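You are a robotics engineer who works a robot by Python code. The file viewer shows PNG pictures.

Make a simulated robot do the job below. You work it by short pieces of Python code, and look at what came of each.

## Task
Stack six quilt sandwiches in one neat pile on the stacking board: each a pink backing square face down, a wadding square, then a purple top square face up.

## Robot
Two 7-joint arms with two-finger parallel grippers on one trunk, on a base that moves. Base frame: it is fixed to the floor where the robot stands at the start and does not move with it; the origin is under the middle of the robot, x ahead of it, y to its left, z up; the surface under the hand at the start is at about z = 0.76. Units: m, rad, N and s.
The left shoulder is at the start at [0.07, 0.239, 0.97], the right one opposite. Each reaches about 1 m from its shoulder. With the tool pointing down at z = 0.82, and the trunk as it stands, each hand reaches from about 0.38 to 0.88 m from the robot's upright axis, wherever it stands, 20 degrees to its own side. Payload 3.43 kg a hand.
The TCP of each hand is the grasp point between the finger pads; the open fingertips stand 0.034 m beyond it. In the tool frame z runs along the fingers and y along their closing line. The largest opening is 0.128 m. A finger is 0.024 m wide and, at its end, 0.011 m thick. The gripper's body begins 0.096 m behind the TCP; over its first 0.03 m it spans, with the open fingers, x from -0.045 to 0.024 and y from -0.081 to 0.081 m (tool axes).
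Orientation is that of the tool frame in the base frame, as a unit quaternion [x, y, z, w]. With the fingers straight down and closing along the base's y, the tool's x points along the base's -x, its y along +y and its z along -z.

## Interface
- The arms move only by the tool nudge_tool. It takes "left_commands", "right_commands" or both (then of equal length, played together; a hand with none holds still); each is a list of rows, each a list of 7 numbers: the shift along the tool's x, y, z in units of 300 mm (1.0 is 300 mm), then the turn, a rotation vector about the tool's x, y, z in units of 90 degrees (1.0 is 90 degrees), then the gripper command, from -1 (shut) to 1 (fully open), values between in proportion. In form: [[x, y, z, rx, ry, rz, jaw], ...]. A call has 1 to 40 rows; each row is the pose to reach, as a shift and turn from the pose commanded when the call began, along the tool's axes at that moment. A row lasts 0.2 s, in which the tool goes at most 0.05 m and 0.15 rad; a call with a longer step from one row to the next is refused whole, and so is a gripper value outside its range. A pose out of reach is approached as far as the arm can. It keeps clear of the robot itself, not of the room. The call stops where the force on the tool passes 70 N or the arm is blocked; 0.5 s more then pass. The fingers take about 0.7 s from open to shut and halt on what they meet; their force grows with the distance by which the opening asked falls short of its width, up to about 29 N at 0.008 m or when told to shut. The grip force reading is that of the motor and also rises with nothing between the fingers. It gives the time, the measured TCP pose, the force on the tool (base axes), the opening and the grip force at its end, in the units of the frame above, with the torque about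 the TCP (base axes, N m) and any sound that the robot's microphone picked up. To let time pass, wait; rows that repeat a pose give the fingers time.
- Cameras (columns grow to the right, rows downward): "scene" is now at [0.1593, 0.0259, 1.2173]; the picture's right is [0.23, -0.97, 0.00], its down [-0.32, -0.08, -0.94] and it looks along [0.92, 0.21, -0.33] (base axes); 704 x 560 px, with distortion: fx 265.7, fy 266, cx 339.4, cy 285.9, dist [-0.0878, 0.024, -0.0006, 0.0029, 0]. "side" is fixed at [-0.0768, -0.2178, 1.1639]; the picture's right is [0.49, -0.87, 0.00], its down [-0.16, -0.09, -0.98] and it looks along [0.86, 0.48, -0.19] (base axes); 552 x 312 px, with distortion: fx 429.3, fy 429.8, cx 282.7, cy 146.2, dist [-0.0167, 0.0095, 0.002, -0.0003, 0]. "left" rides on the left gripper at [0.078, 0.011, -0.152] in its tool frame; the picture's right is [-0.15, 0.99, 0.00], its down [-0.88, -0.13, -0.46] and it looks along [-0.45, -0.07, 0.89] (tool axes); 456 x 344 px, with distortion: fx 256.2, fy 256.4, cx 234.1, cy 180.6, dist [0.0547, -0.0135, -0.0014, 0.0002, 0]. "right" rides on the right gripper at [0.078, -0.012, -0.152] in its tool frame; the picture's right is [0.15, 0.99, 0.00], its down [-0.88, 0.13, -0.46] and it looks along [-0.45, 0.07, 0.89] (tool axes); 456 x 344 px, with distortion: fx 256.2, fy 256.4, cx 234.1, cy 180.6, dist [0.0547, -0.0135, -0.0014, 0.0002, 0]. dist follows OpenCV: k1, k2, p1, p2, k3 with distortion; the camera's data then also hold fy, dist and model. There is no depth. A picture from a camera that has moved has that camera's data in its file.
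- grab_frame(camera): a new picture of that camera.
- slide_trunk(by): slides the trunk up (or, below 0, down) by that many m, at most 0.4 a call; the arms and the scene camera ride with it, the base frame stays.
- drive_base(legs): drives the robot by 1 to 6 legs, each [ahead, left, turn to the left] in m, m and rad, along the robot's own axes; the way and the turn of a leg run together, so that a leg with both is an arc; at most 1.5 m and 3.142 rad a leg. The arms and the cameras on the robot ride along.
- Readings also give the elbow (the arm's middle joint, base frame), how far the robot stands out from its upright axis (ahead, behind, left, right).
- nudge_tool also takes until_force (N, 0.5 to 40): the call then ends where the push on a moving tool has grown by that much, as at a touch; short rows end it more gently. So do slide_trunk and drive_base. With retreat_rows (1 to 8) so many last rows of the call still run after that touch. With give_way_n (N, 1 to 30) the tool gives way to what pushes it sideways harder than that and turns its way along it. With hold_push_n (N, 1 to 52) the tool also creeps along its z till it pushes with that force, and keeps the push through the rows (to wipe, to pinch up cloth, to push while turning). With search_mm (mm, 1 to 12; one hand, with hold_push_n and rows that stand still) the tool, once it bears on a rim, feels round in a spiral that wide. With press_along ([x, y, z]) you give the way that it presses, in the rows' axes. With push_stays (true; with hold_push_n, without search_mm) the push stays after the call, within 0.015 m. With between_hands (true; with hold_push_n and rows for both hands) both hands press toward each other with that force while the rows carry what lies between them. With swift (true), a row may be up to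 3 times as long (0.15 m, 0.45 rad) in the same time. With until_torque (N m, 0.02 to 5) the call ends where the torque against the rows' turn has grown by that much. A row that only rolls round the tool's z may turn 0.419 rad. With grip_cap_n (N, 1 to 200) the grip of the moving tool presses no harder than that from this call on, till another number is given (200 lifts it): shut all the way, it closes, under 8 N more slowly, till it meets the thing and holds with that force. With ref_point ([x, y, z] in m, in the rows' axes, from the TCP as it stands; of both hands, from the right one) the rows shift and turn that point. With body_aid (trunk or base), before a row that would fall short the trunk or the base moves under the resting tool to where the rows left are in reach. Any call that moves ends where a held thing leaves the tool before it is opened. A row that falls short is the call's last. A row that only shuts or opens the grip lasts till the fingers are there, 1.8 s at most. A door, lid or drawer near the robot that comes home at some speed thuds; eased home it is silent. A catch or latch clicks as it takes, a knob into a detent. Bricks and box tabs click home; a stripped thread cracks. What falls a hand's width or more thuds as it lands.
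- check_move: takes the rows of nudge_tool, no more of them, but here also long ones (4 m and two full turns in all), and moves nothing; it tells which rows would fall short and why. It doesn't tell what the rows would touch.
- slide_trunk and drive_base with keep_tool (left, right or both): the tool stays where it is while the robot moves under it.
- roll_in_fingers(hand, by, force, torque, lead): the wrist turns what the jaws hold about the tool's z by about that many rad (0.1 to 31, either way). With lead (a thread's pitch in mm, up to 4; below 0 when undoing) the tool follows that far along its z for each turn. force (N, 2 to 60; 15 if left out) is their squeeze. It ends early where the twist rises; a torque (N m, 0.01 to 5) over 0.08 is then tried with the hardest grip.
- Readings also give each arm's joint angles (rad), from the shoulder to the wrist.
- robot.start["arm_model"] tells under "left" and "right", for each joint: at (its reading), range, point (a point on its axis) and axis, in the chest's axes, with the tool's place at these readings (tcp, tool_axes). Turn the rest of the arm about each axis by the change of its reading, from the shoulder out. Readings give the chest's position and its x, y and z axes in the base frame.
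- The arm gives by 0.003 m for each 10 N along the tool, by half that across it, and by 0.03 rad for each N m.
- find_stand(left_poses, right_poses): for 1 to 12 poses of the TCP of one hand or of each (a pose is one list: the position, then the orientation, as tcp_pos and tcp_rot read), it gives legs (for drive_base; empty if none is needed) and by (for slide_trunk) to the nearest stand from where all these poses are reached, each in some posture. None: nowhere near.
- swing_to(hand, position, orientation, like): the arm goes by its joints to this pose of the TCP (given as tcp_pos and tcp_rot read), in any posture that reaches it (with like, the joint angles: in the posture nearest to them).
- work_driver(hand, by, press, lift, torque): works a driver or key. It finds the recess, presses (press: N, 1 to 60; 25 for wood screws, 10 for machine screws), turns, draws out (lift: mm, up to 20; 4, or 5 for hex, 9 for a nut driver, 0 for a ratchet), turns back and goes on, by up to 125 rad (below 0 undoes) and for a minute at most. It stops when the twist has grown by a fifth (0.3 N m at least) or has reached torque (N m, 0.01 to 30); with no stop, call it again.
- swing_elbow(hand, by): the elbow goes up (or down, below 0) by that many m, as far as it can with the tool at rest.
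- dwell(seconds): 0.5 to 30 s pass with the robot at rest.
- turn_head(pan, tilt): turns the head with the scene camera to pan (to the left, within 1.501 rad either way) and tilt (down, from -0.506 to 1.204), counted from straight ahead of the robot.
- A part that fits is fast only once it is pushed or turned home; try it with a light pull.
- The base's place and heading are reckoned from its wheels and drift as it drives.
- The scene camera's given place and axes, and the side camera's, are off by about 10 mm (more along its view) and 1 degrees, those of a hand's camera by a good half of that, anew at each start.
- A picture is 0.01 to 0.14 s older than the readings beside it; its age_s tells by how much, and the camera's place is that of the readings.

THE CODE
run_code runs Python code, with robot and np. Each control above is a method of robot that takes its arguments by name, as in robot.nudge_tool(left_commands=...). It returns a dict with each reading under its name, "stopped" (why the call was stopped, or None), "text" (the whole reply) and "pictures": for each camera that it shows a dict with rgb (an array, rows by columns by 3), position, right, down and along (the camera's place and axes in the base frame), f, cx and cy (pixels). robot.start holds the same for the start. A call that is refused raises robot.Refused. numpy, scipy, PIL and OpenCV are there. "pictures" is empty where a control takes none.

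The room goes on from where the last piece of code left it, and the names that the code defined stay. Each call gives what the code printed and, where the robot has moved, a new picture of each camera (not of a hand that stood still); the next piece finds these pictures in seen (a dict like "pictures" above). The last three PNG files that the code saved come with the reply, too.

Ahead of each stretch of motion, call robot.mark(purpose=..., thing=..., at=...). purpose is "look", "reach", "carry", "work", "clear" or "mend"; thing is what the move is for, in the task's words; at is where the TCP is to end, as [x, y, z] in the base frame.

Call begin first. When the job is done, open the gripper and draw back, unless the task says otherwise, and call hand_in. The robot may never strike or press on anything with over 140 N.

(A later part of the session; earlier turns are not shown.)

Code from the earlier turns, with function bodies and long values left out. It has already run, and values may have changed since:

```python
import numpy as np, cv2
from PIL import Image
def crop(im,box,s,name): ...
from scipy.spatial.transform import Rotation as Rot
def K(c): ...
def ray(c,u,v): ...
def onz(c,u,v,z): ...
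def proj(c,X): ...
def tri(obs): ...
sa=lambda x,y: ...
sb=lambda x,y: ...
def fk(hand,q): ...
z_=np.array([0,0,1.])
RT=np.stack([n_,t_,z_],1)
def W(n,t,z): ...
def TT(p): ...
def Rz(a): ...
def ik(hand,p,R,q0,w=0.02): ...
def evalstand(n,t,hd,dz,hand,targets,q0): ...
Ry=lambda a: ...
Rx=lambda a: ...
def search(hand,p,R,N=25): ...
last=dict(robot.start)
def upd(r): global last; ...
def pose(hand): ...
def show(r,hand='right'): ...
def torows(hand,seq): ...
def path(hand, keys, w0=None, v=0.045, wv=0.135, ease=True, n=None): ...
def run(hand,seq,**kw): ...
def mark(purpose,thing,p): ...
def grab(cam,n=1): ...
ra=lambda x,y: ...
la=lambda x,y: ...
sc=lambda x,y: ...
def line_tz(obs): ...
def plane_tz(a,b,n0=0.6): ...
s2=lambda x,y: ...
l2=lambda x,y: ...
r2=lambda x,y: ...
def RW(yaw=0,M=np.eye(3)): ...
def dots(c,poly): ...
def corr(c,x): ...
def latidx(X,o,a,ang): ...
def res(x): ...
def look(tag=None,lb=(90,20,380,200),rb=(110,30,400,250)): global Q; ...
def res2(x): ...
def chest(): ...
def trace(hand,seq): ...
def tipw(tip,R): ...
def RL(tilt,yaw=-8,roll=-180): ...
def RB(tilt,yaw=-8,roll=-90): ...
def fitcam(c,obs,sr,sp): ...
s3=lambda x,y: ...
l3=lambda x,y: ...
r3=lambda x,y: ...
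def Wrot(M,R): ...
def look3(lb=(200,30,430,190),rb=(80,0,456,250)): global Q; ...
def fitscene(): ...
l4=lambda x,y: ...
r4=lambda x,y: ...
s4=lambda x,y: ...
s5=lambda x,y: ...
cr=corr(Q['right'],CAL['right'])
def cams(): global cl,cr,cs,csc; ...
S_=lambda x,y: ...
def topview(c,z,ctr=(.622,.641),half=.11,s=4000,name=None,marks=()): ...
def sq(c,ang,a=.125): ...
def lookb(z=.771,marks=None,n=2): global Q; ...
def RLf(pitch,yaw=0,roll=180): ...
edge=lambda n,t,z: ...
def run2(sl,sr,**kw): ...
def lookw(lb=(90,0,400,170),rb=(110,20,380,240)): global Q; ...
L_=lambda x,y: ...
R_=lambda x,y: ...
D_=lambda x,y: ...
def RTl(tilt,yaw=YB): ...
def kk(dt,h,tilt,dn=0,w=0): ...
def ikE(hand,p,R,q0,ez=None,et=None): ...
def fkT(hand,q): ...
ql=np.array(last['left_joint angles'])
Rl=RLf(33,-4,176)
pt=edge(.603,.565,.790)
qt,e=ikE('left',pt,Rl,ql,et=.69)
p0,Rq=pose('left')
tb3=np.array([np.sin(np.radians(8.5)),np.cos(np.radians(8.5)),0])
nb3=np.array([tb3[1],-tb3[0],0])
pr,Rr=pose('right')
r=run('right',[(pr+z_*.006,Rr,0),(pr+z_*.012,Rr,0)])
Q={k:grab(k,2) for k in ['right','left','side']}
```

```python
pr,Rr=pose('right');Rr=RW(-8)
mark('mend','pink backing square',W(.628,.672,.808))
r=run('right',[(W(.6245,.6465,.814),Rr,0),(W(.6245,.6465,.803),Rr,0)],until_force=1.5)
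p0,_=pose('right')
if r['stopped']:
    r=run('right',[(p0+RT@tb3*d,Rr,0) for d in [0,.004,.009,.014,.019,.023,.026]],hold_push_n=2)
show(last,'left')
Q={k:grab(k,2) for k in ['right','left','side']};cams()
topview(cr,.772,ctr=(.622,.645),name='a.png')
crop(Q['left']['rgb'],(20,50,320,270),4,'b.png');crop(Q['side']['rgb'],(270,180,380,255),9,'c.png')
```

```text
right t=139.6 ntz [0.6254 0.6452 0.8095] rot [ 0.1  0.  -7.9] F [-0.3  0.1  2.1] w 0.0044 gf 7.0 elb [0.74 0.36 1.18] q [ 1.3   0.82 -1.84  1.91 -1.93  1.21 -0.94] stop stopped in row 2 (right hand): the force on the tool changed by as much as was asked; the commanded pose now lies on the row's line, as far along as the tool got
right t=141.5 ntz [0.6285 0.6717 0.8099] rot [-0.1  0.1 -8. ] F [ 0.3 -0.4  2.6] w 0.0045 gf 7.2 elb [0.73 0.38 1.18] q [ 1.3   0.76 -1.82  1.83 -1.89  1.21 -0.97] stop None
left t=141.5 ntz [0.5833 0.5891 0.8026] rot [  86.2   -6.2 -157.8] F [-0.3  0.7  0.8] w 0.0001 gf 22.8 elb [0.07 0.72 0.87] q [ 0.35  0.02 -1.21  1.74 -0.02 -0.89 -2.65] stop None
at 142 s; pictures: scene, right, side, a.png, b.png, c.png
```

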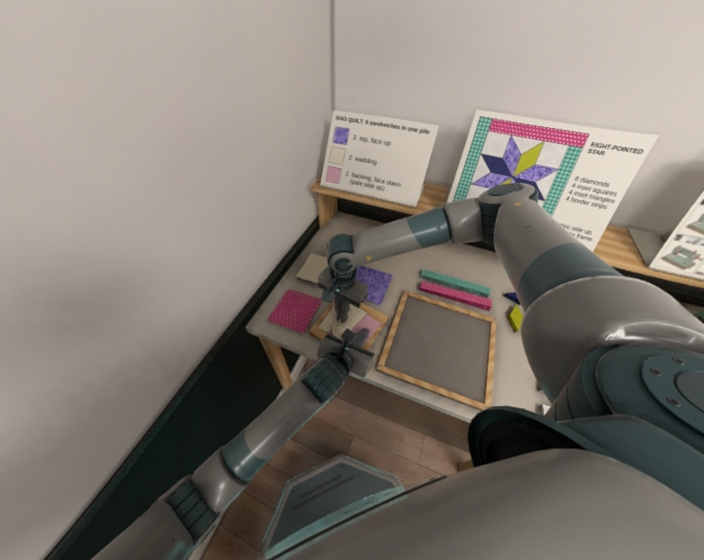

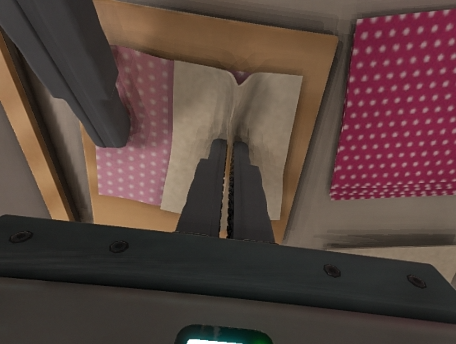

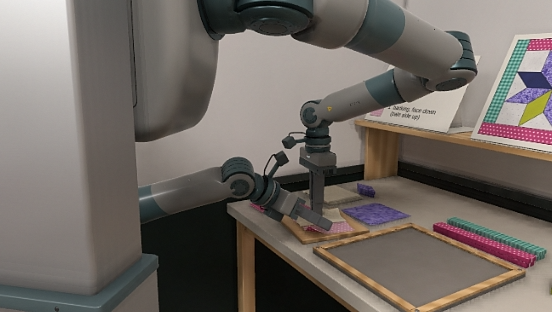

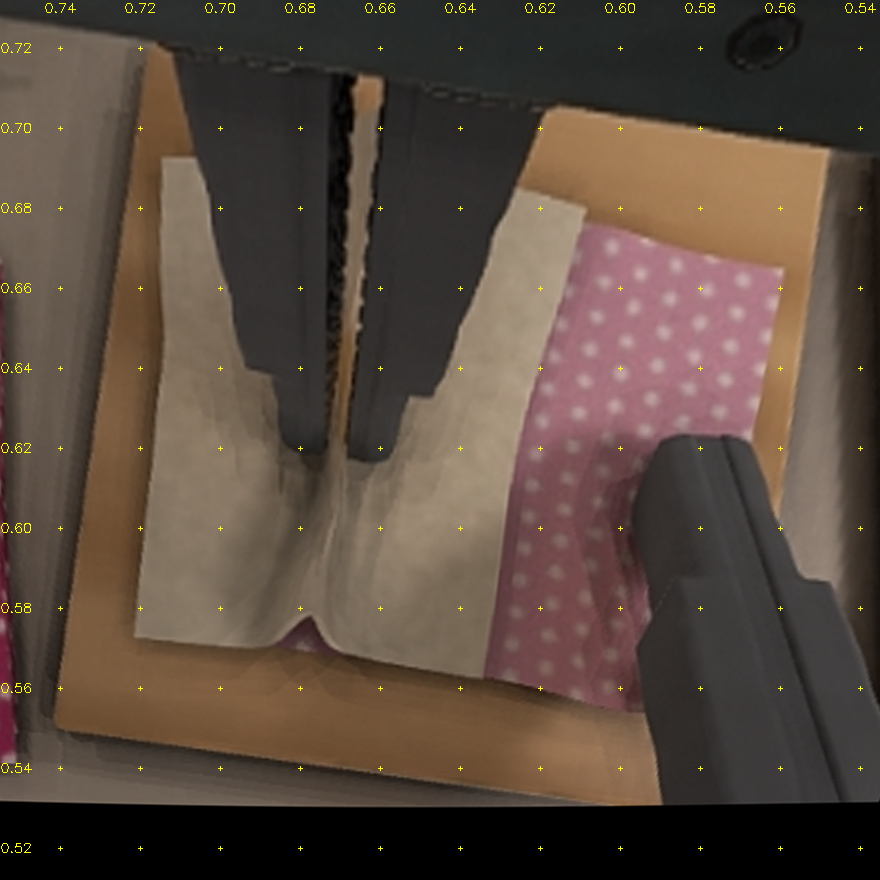

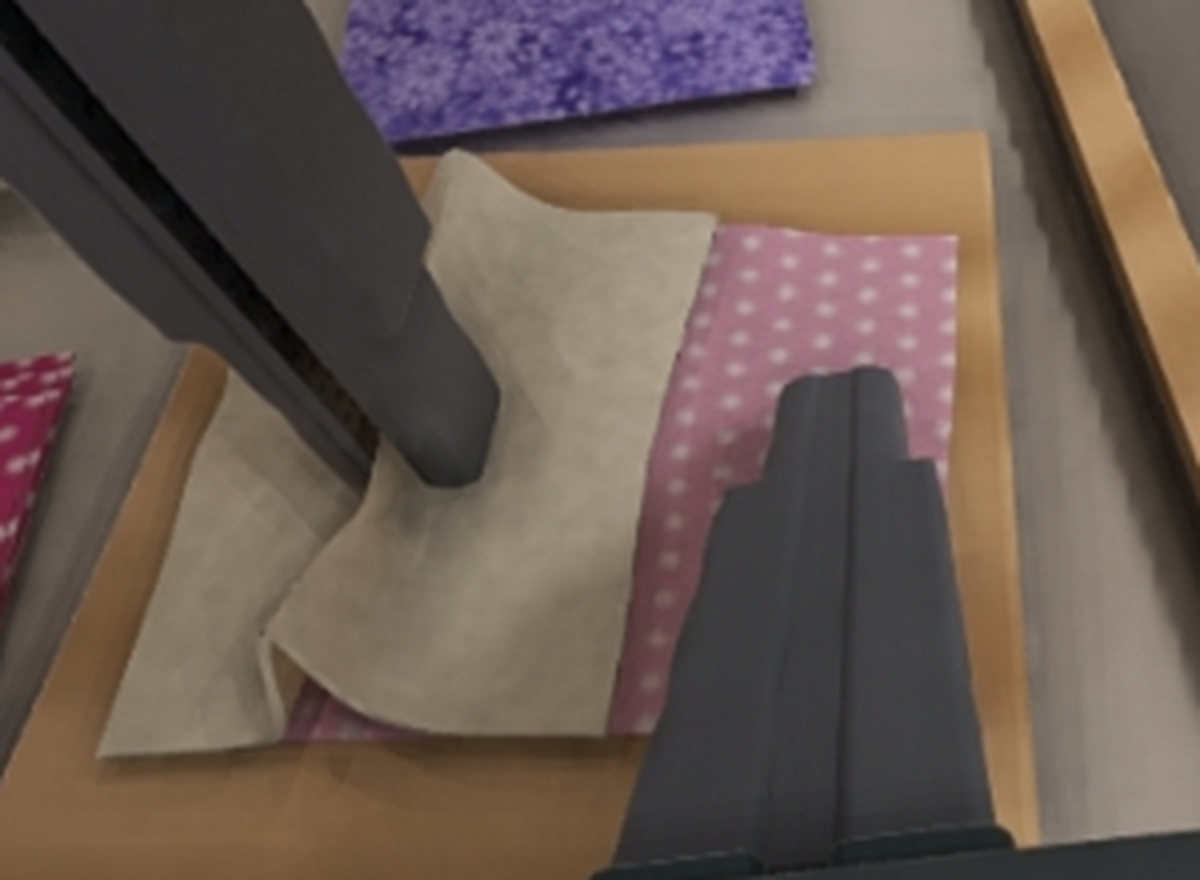

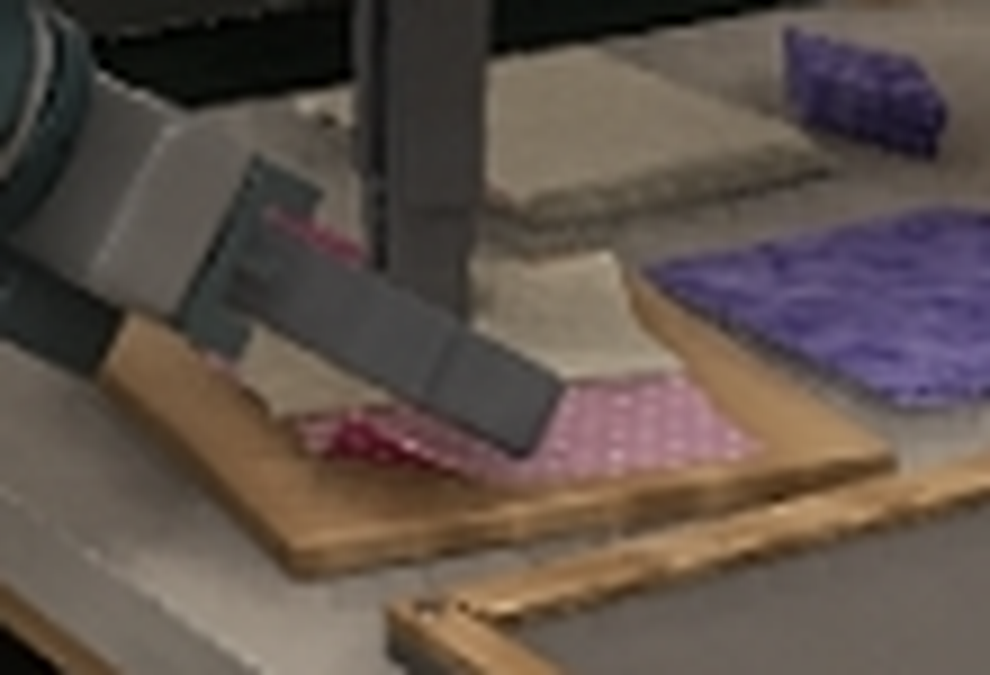

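```python
p0,_=pose('right');pe=p0-RT@(tb3*.025+nb3*.004)+z_*.004
mark('carry','wadding square',pe)
r=run('right',[(p0+z_*.005,Rr,0)]+[(p0+z_*.005+(pe-p0-z_*.005)*s,Rr,0) for s in [.15,.4,.65,.88,1]])
show(last,'left')
Q={k:grab(k,2) for k in ['right','left','side']};cams()
topview(cr,.772,ctr=(.622,.645),name='a.png')
crop(Q['left']['rgb'],(20,50,320,270),4,'b.png');crop(Q['side']['rgb'],(270,180,380,255),9,'c.png')
```

```text
right t=143.1 ntz [0.622  0.648  0.8131] rot [ 0.1 -0.1 -8. ] F [-0.  -0.5  0.8] w 0.0044 gf 7.9 elb [0.74 0.35 1.18] q [ 1.3   0.81 -1.82  1.91 -1.92  1.22 -0.94] stop None
left t=143.1 ntz [0.5833 0.5891 0.8026] rot [  86.2   -6.2 -157.8] F [-0.4  0.   1.3] w 0.0001 gf 22.7 elb [0.07 0.72 0.87] q [ 0.35  0.02 -1.21  1.74 -0.02 -0.89 -2.65] stop None
at 143 s; pictures: scene, right, side, a.png, b.png, c.png
```

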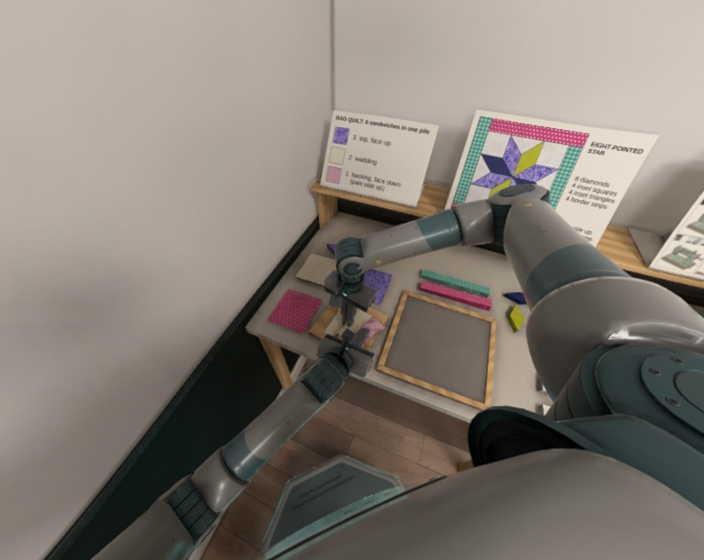

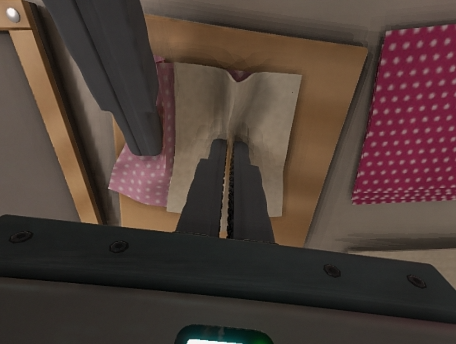

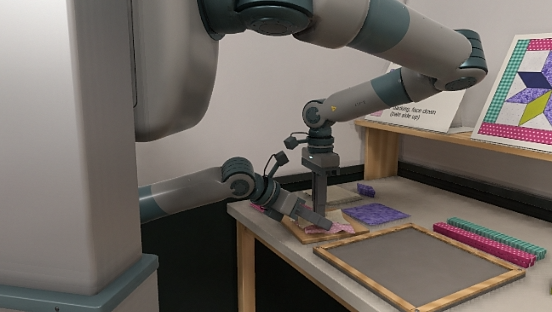

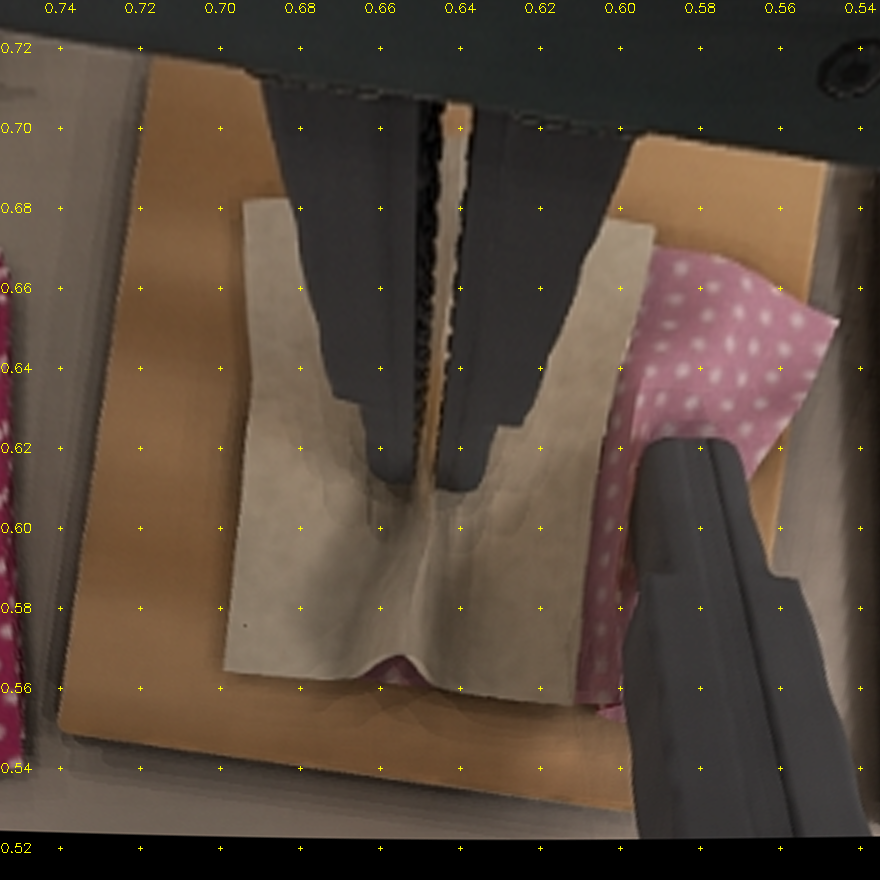

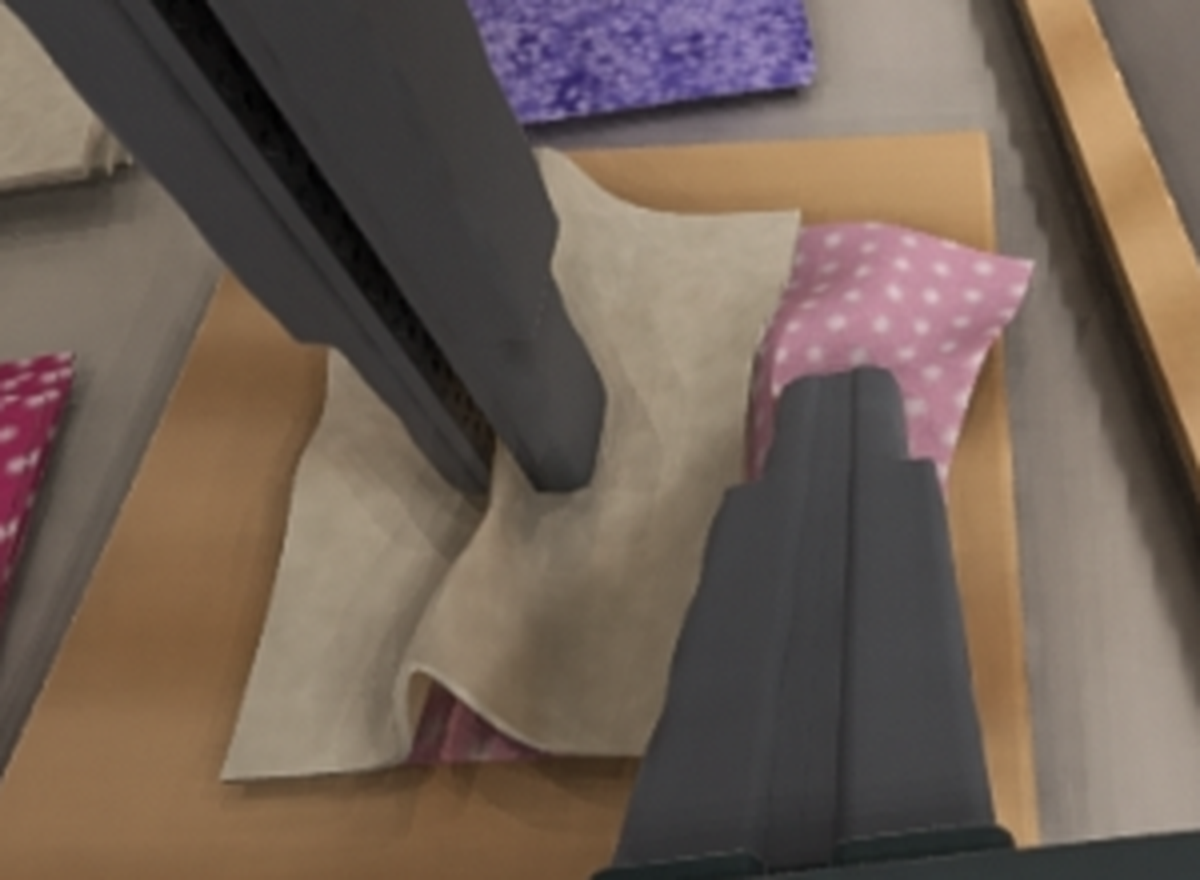

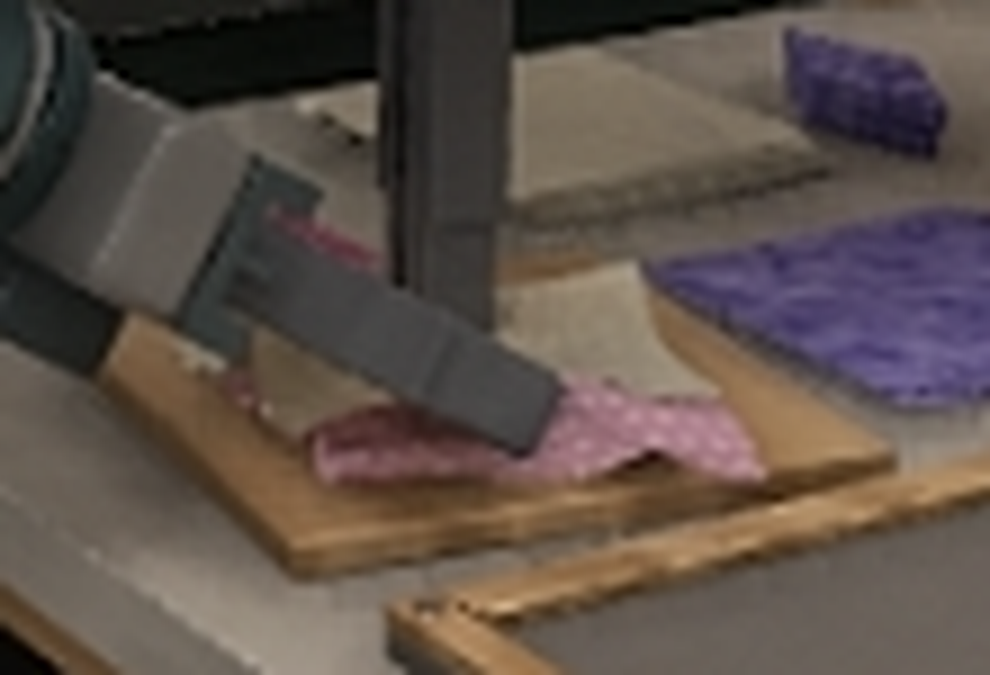

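```python
def spread(hand,side,wend,force=2.5,step=.005,w0=None,R=None,extra=None):
    # side: +1 the finger on tool +y moves, -1 the other, 0 both
    p0,Rq=pose(hand);R=Rq if R is None else R;w0=last[hand+'_width'] if w0 is None else w0
    n=int(np.ceil(abs(wend-w0)/step));ws=np.linspace(w0,wend,n+1)[1:]
    sh=[side*(w-w0)/2 for w in ws];sh=sh[1:]+sh[-1:]     # the arm lags the fingers by about a row
    seq=[(p0+R[:,1]*s,R,w) for s,w in zip(sh,ws)]
    seq=[(p0+R[:,1]*sh[0]/2,R,0 if w0<.008 else w0)]+seq+(extra or [])
    return run(hand,seq,hold_push_n=force)
p0,_=pose('right')
mark('mend','wadding square',W(.624,.666,.809))
r=run('right',[(p0-z_*.008,Rr,0)],until_force=1.5)
r=spread('right',+1,.042,R=Rr)
Q={k:grab(k,2) for k in ['right','left','side']};cams()
topview(cr,.774,ctr=(.622,.645),name='a.png')
crop(Q['left']['rgb'],(20,50,320,270),4,'b.png');crop(Q['side']['rgb'],(270,180,380,255),9,'c.png')
```

```text
right t=144.2 ntz [0.6229 0.6478 0.8101] rot [ 0.  0. -8.] F [0.4 0.  2.2] w 0.0045 gf 7.0 elb [0.74 0.36 1.18] q [ 1.29  0.81 -1.82  1.91 -1.93  1.22 -0.94] stop stopped in row 1 (right hand): the force on the tool changed by as much as was asked; the commanded pose now lies on the row's line, as far along as the tool got
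right t=146.4 ntz [0.6246 0.6675 0.81  ] rot [-0.1 -0.  -8. ] F [0.  0.1 3.2] w 0.042 gf 0.7 elb [0.74 0.38 1.17] q [ 1.29  0.77 -1.81  1.86 -1.91  1.22 -0.96] stop None
at 146 s; pictures: scene, right, side, a.png, b.png, c.png
```

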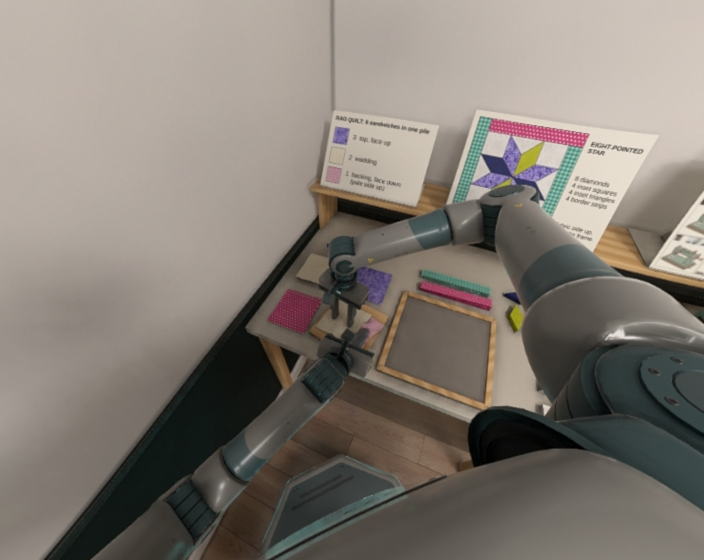

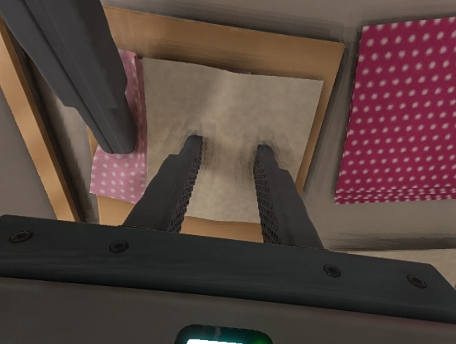

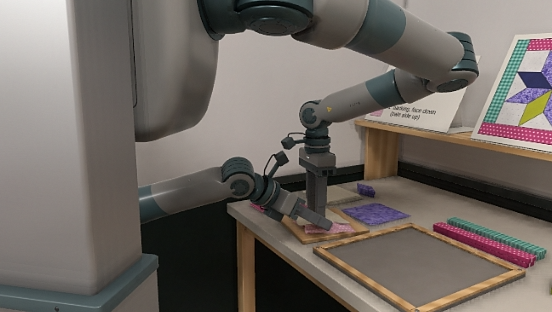

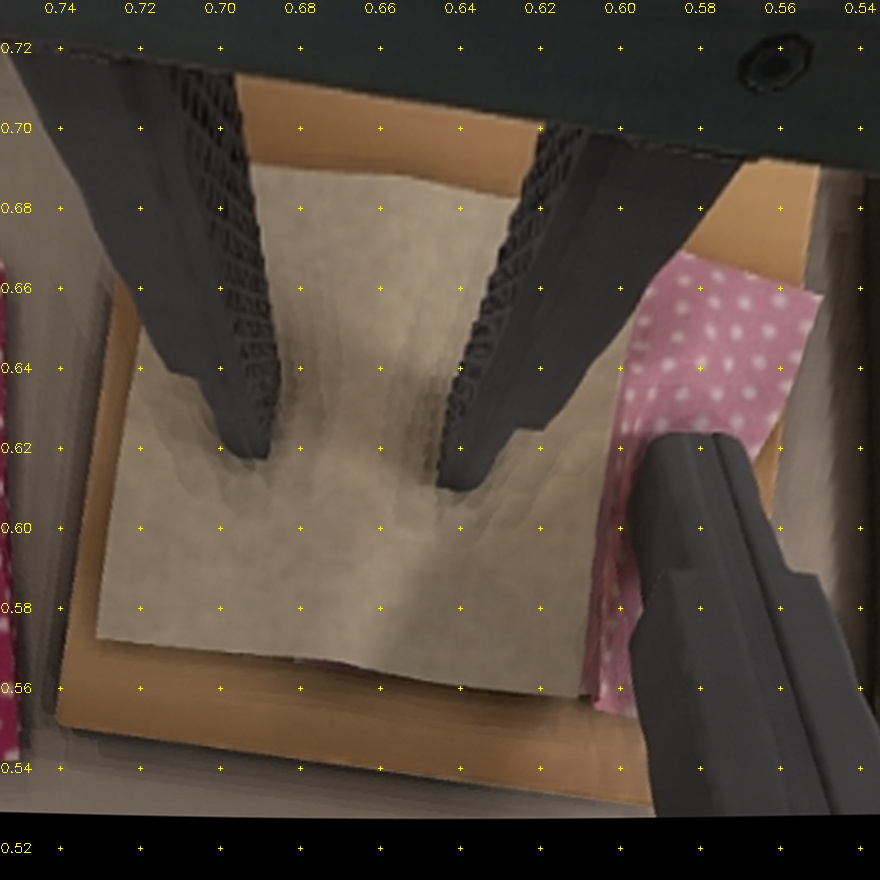

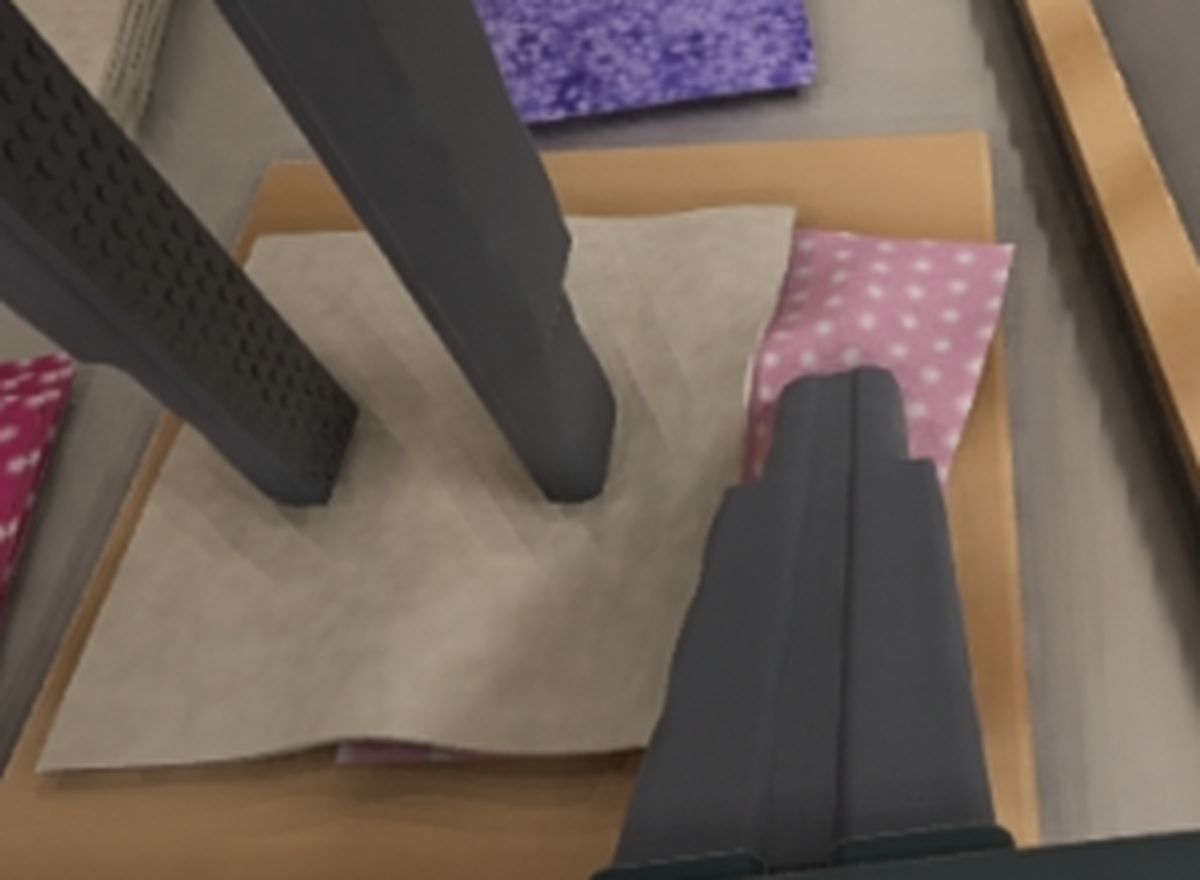

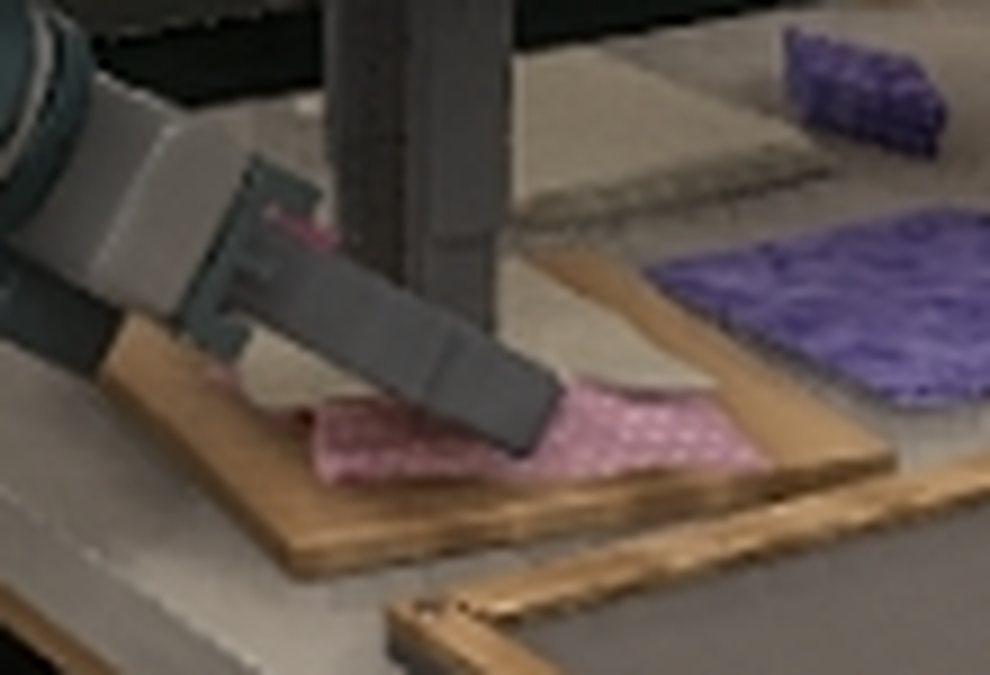

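```python
p0,_=pose('right');pe=W(.629,.694,.8095)
mark('mend','wadding square',pe)
r=run('right',[(p0+z_*.007,Rr,.042),(p0+z_*.009+(pe-p0)*.4,Rr,.042),(pe+z_*.008,Rr,.042),(pe+z_*.005,Rr,.042)])
r=run('right',[(pe-z_*.006,Rr,.042)],until_force=1.5)
p0,_=pose('right')
r=run('right',[(p0,Rr,w) for w in [.042,.036,.030,.024,.018,.012,.006,0]],hold_push_n=3)
Q={k:grab(k,2) for k in ['right','left','side']};cams()
topview(cr,.774,ctr=(.622,.645),name='a.png')
crop(Q['left']['rgb'],(20,50,320,270),4,'b.png');crop(Q['side']['rgb'],(270,180,380,255),9,'c.png')
```

```text
right t=147.7 ntz [0.6286 0.6929 0.8137] rot [ 0.  0. -8.] F [ 0.  -0.6 -0.3] w 0.042 gf 0.0 elb [0.73 0.4  1.17] q [ 1.3   0.72 -1.8   1.79 -1.88  1.23 -0.98] stop None
right t=148.8 ntz [0.6284 0.6935 0.8094] rot [-0.1 -0.  -8. ] F [0.  0.4 2.1] w 0.042 gf 0.0 elb [0.73 0.4  1.17] q [ 1.29  0.72 -1.8   1.78 -1.88  1.23 -0.99] stop stopped in row 1 (right hand): the force on the tool changed by as much as was asked; the commanded pose now lies on the row's line, as far along as the tool got
right t=160.8 ntz [0.6287 0.6934 0.8091] rot [ 0.3  0.3 -8.1] F [-0.1 -0.3  3.5] w 0.0 gf 23.3 elb [0.73 0.39 1.17] q [ 1.29  0.72 -1.79  1.78 -1.88  1.22 -0.99] stop None
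at 161 s; pictures: scene, right, side, a.png, b.png, c.png
```

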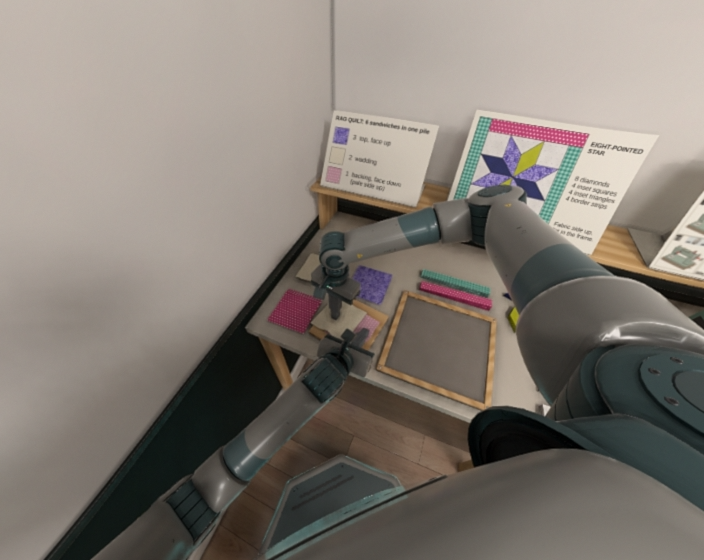

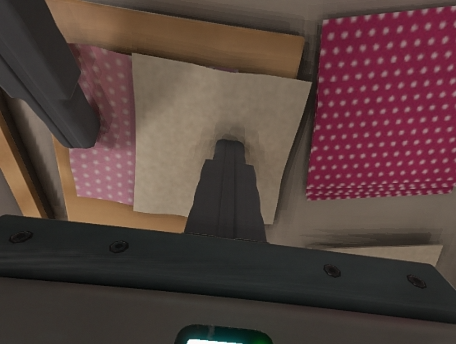

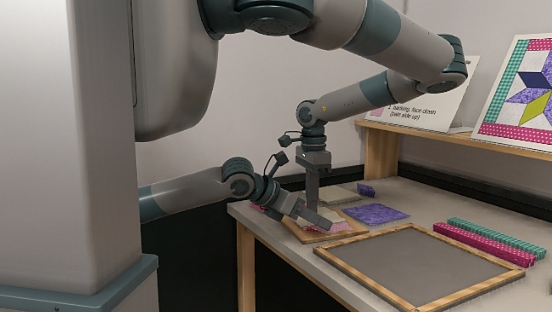

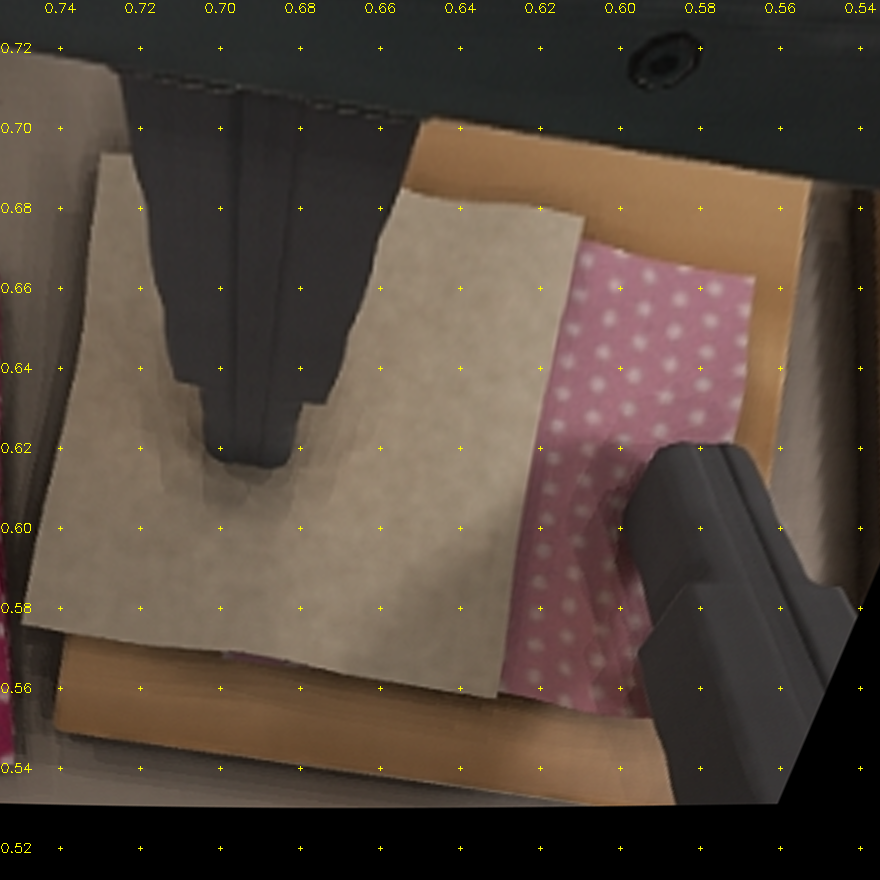

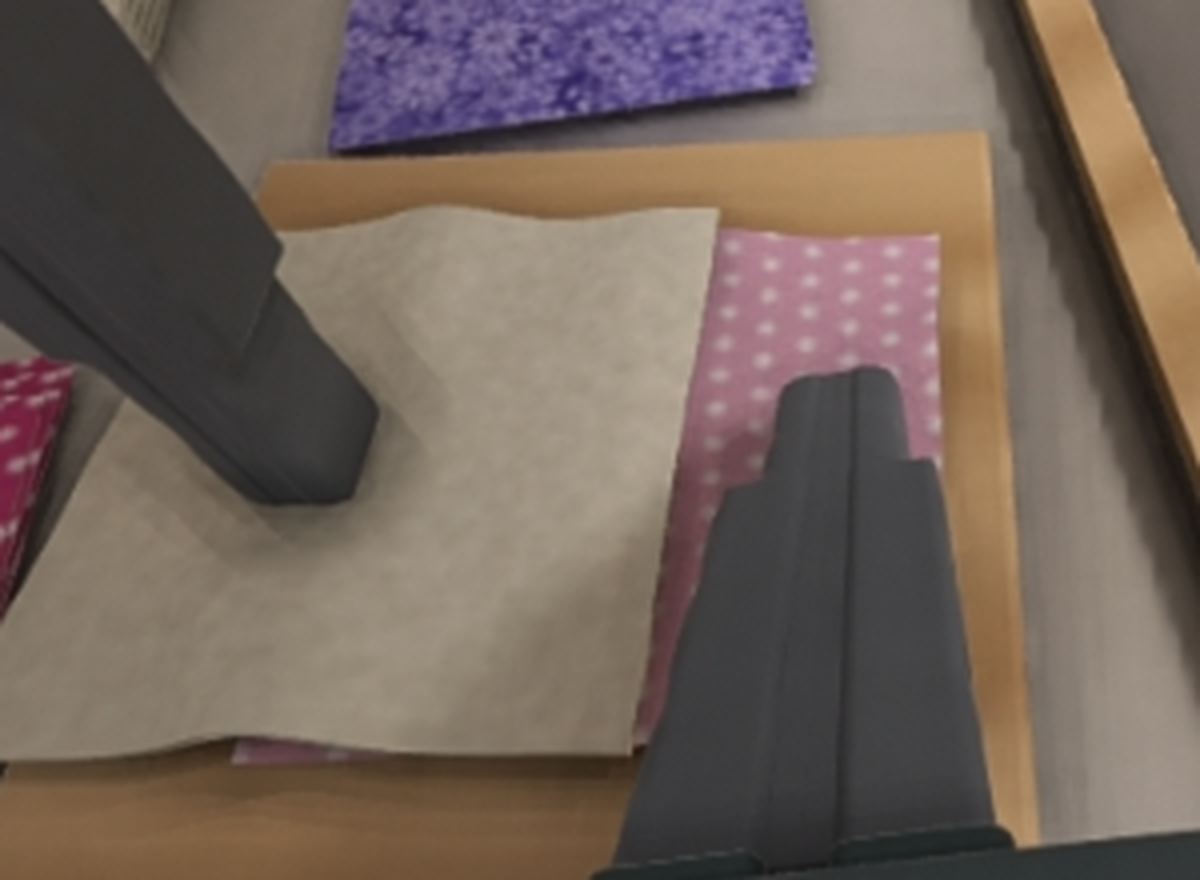

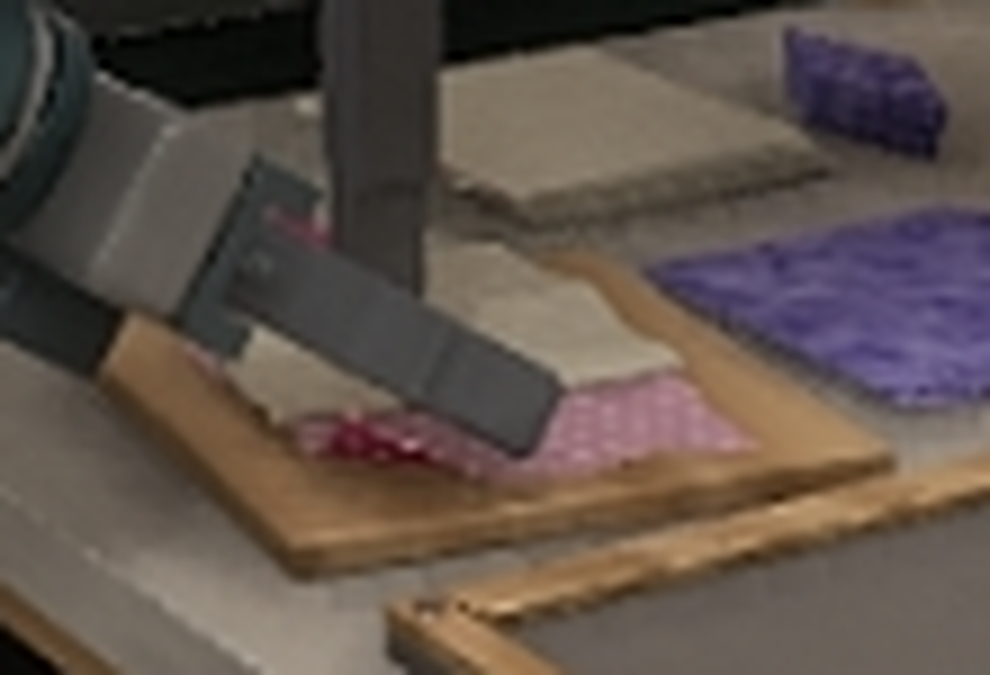

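```python
Ts=[];Fs=[]
for i in range(12):
    r=robot.grab_frame(camera='right');Ts.append(TT(r['right_torque']));Fs.append(TT(r['right_force']))
print(np.round(Ts,3));print(np.mean(Ts,0).round(4),np.std(Ts,0).round(4),np.mean(Fs,0).round(2),np.std(Fs,0).round(2),r['time_s'])
```

```text
Traceback (most recent call last):
  File "code84", line 4, in <module>
    r=robot.grab_frame(camera='right');Ts.append(TT(r['right_torque']));Fs.append(TT(r['right_force']))
                                                    ~^^^^^^^^^^^^^^^^
KeyError: 'right_torque'
at 161 s; pictures: none, as the robot has not moved
```

```python
print(TT(last['right_torque']),TT(last['right_force']))
r=robot.grab_frame(camera='right');print([k for k in r]);print(r['text'][:600])
Ts=[];Fs=[]
for i in range(3):
    r=upd(robot.dwell(seconds=.5));Ts.append(r['right_torque']);Fs.append(TT(r['right_force']))
print(np.round(Ts,3),np.round(Fs,2));print(r['text'][:1500])
```

```text
[-0.0106  0.017   0.    ] [-0.0636 -0.2756  3.5   ]
['stopped', 'text', 'taken', 'pictures']
taken
[[-0.02  0.03 -0.01]
 [-0.02 -0.02 -0.02]
 [-0.04  0.   -0.01]] [[ 0.36 -0.95  2.5 ]
 [ 0.2  -0.7   3.7 ]
 [-0.27 -0.52  2.3 ]]
time_s: 162.3
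left_tcp_pos: [0.8069, 0.1905, 0.8026]
left_tcp_rot: [0.843, -0.241, 0.451, 0.165]
left_force: [0.4, 0.7, 0.3]
left_mean force: [0.12, -0.3, 0.3]
left_torque: [-0.01, -0.06, 0.03]
left_width: 0.0001
left_gripper_force: 22.9
left_joint angles: [0.347, 0.023, -1.208, 1.742, -0.019, -0.888, -2.651]
left_elbow: [0.4477, 0.5754, 0.8727]
right_tcp_pos: [0.9007, 0.2548, 0.8091]
right_tcp_rot: [0.343, 0.939, 0.003, -0.002]
right_force: [-0.5, -0.3, 2.3]
right_mean force: [-0.09, 0.03, 3.42]
right_torque: [-0.04, 0.0, -0.01]
right_width: 0.0
right_gripper_force: 23.1
right_joint angles: [1.292, 0.721, -1.792, 1.778, -1.876, 1.222, -0.991]
right_elbow: [0.8281, -0.052, 1.1688]
trunk travel left (down, up): [-0.752, 0.188]
robot x, y, heading: [0.2993, 0.3007, 0.319]
stands out: [0.629, 0.299, 0.308, 0.578]
chest position: [0.3011, 0.2975, 1.2722]
chest axes: [[0.9505, 0.3107, -0.0031], [-0.3107, 0.9505, 0.0013], [0.0034, -0.0003, 1.0]]
head pan, tilt: [-0.452, 0.848]
stops so far: 1
at 162 s; pictures: scene, side
```

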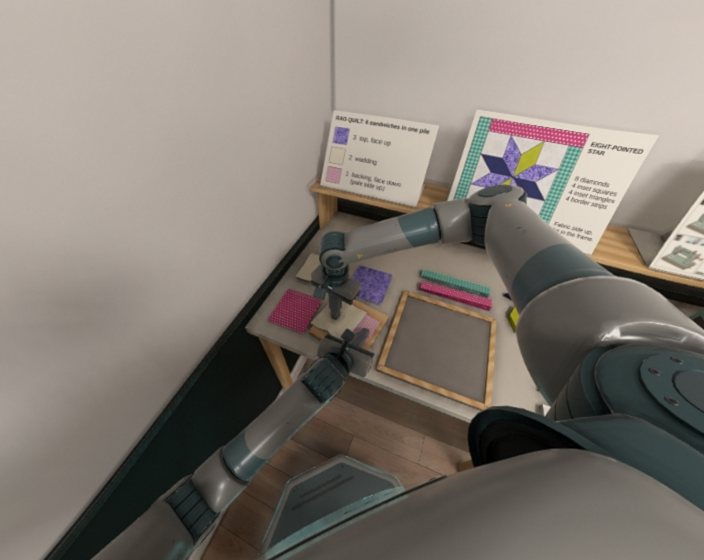

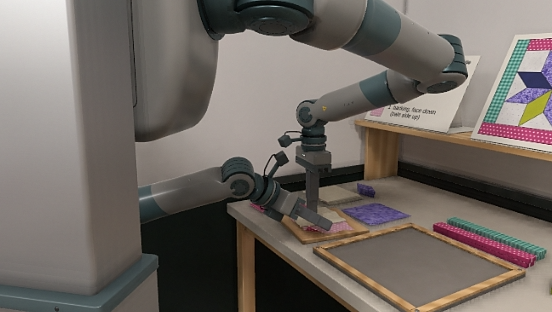

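```python
pl,Rq=pose('left')
mark('mend','wadding square',W(.620,.654,.8095))
r=run('left',[(pl,Rq,0)]*3,hold_push_n=5,press_along=(Rq.T@-z_).tolist(),push_stays=True)
p0,_=pose('right');pe=W(.620,.654,.8095)
r=run('right',[(p0+z_*.008,Rr,0),(p0+z_*.011+(pe-p0)*.3,Rr,.02),(p0+z_*.011+(pe-p0)*.75,Rr,.04),(pe+z_*.008,Rr,.048),(pe+z_*.005,Rr,.048)])
r=run('right',[(pe-z_*.006,Rr,.048)],until_force=1.5);print(TT(r['right_torque']))
r=spread('right',-1,.028,force=3,R=Rr,w0=.048);print(TT(r['right_torque']));show(last,'left')
Q={k:grab(k,2) for k in ['right','left','side']};cams()
topview(cr,.774,ctr=(.622,.645),name='a.png')
crop(Q['left']['rgb'],(20,50,320,270),4,'b.png');crop(Q['side']['rgb'],(270,180,380,255),9,'c.png')
```

```text
left t=163.0 ntz [0.5834 0.5891 0.8022] rot [-86.4   6.3 157.7] F [-1.5  0.7  4.6] w 0.0001 gf 22.7 elb [0.07 0.72 0.87] q [ 0.35  0.02 -1.21  1.74 -0.02 -0.88 -2.65] stop None
right t=164.4 ntz [0.6172 0.6552 0.8144] rot [-0.1 -0.1 -8.1] F [-0.1  0.4  0.2] w 0.0478 gf 0.0 elb [0.74 0.36 1.17] q [ 1.28  0.8  -1.8   1.91 -1.93  1.24 -0.93] stop None
right t=165.6 ntz [0.6207 0.654  0.8101] rot [-0.  -0.3 -8.1] F [-0.1 -0.4  3. ] w 0.0478 gf 0.0 elb [0.74 0.36 1.17] q [ 1.28  0.8  -1.8   1.9  -1.93  1.23 -0.94] stop stopped in row 1 (right hand): the force on the tool changed by as much as was asked; the commanded pose now lies on the row's line, as far along as the tool got
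[ 0.0085  0.0053 -0.02  ]
right t=166.9 ntz [0.6212 0.6644 0.8102] rot [-0.1  0.1 -7.9] F [-0.8 -1.2  2.6] w 0.0271 gf 0.1 elb [0.73 0.37 1.17] q [ 1.28  0.78 -1.8   1.87 -1.91  1.23 -0.96] stop None
[-0.0466  0.018  -0.02  ]
left t=166.9 ntz [0.5836 0.5892 0.8022] rot [  86.6   -6.4 -157.6] F [0.6 0.  5. ] w 0.0001 gf 22.7 elb [0.07 0.72 0.87] q [ 0.35  0.02 -1.21  1.74 -0.02 -0.88 -2.65] stop None
at 167 s; pictures: scene, right, side, a.png, b.png, c.png
```

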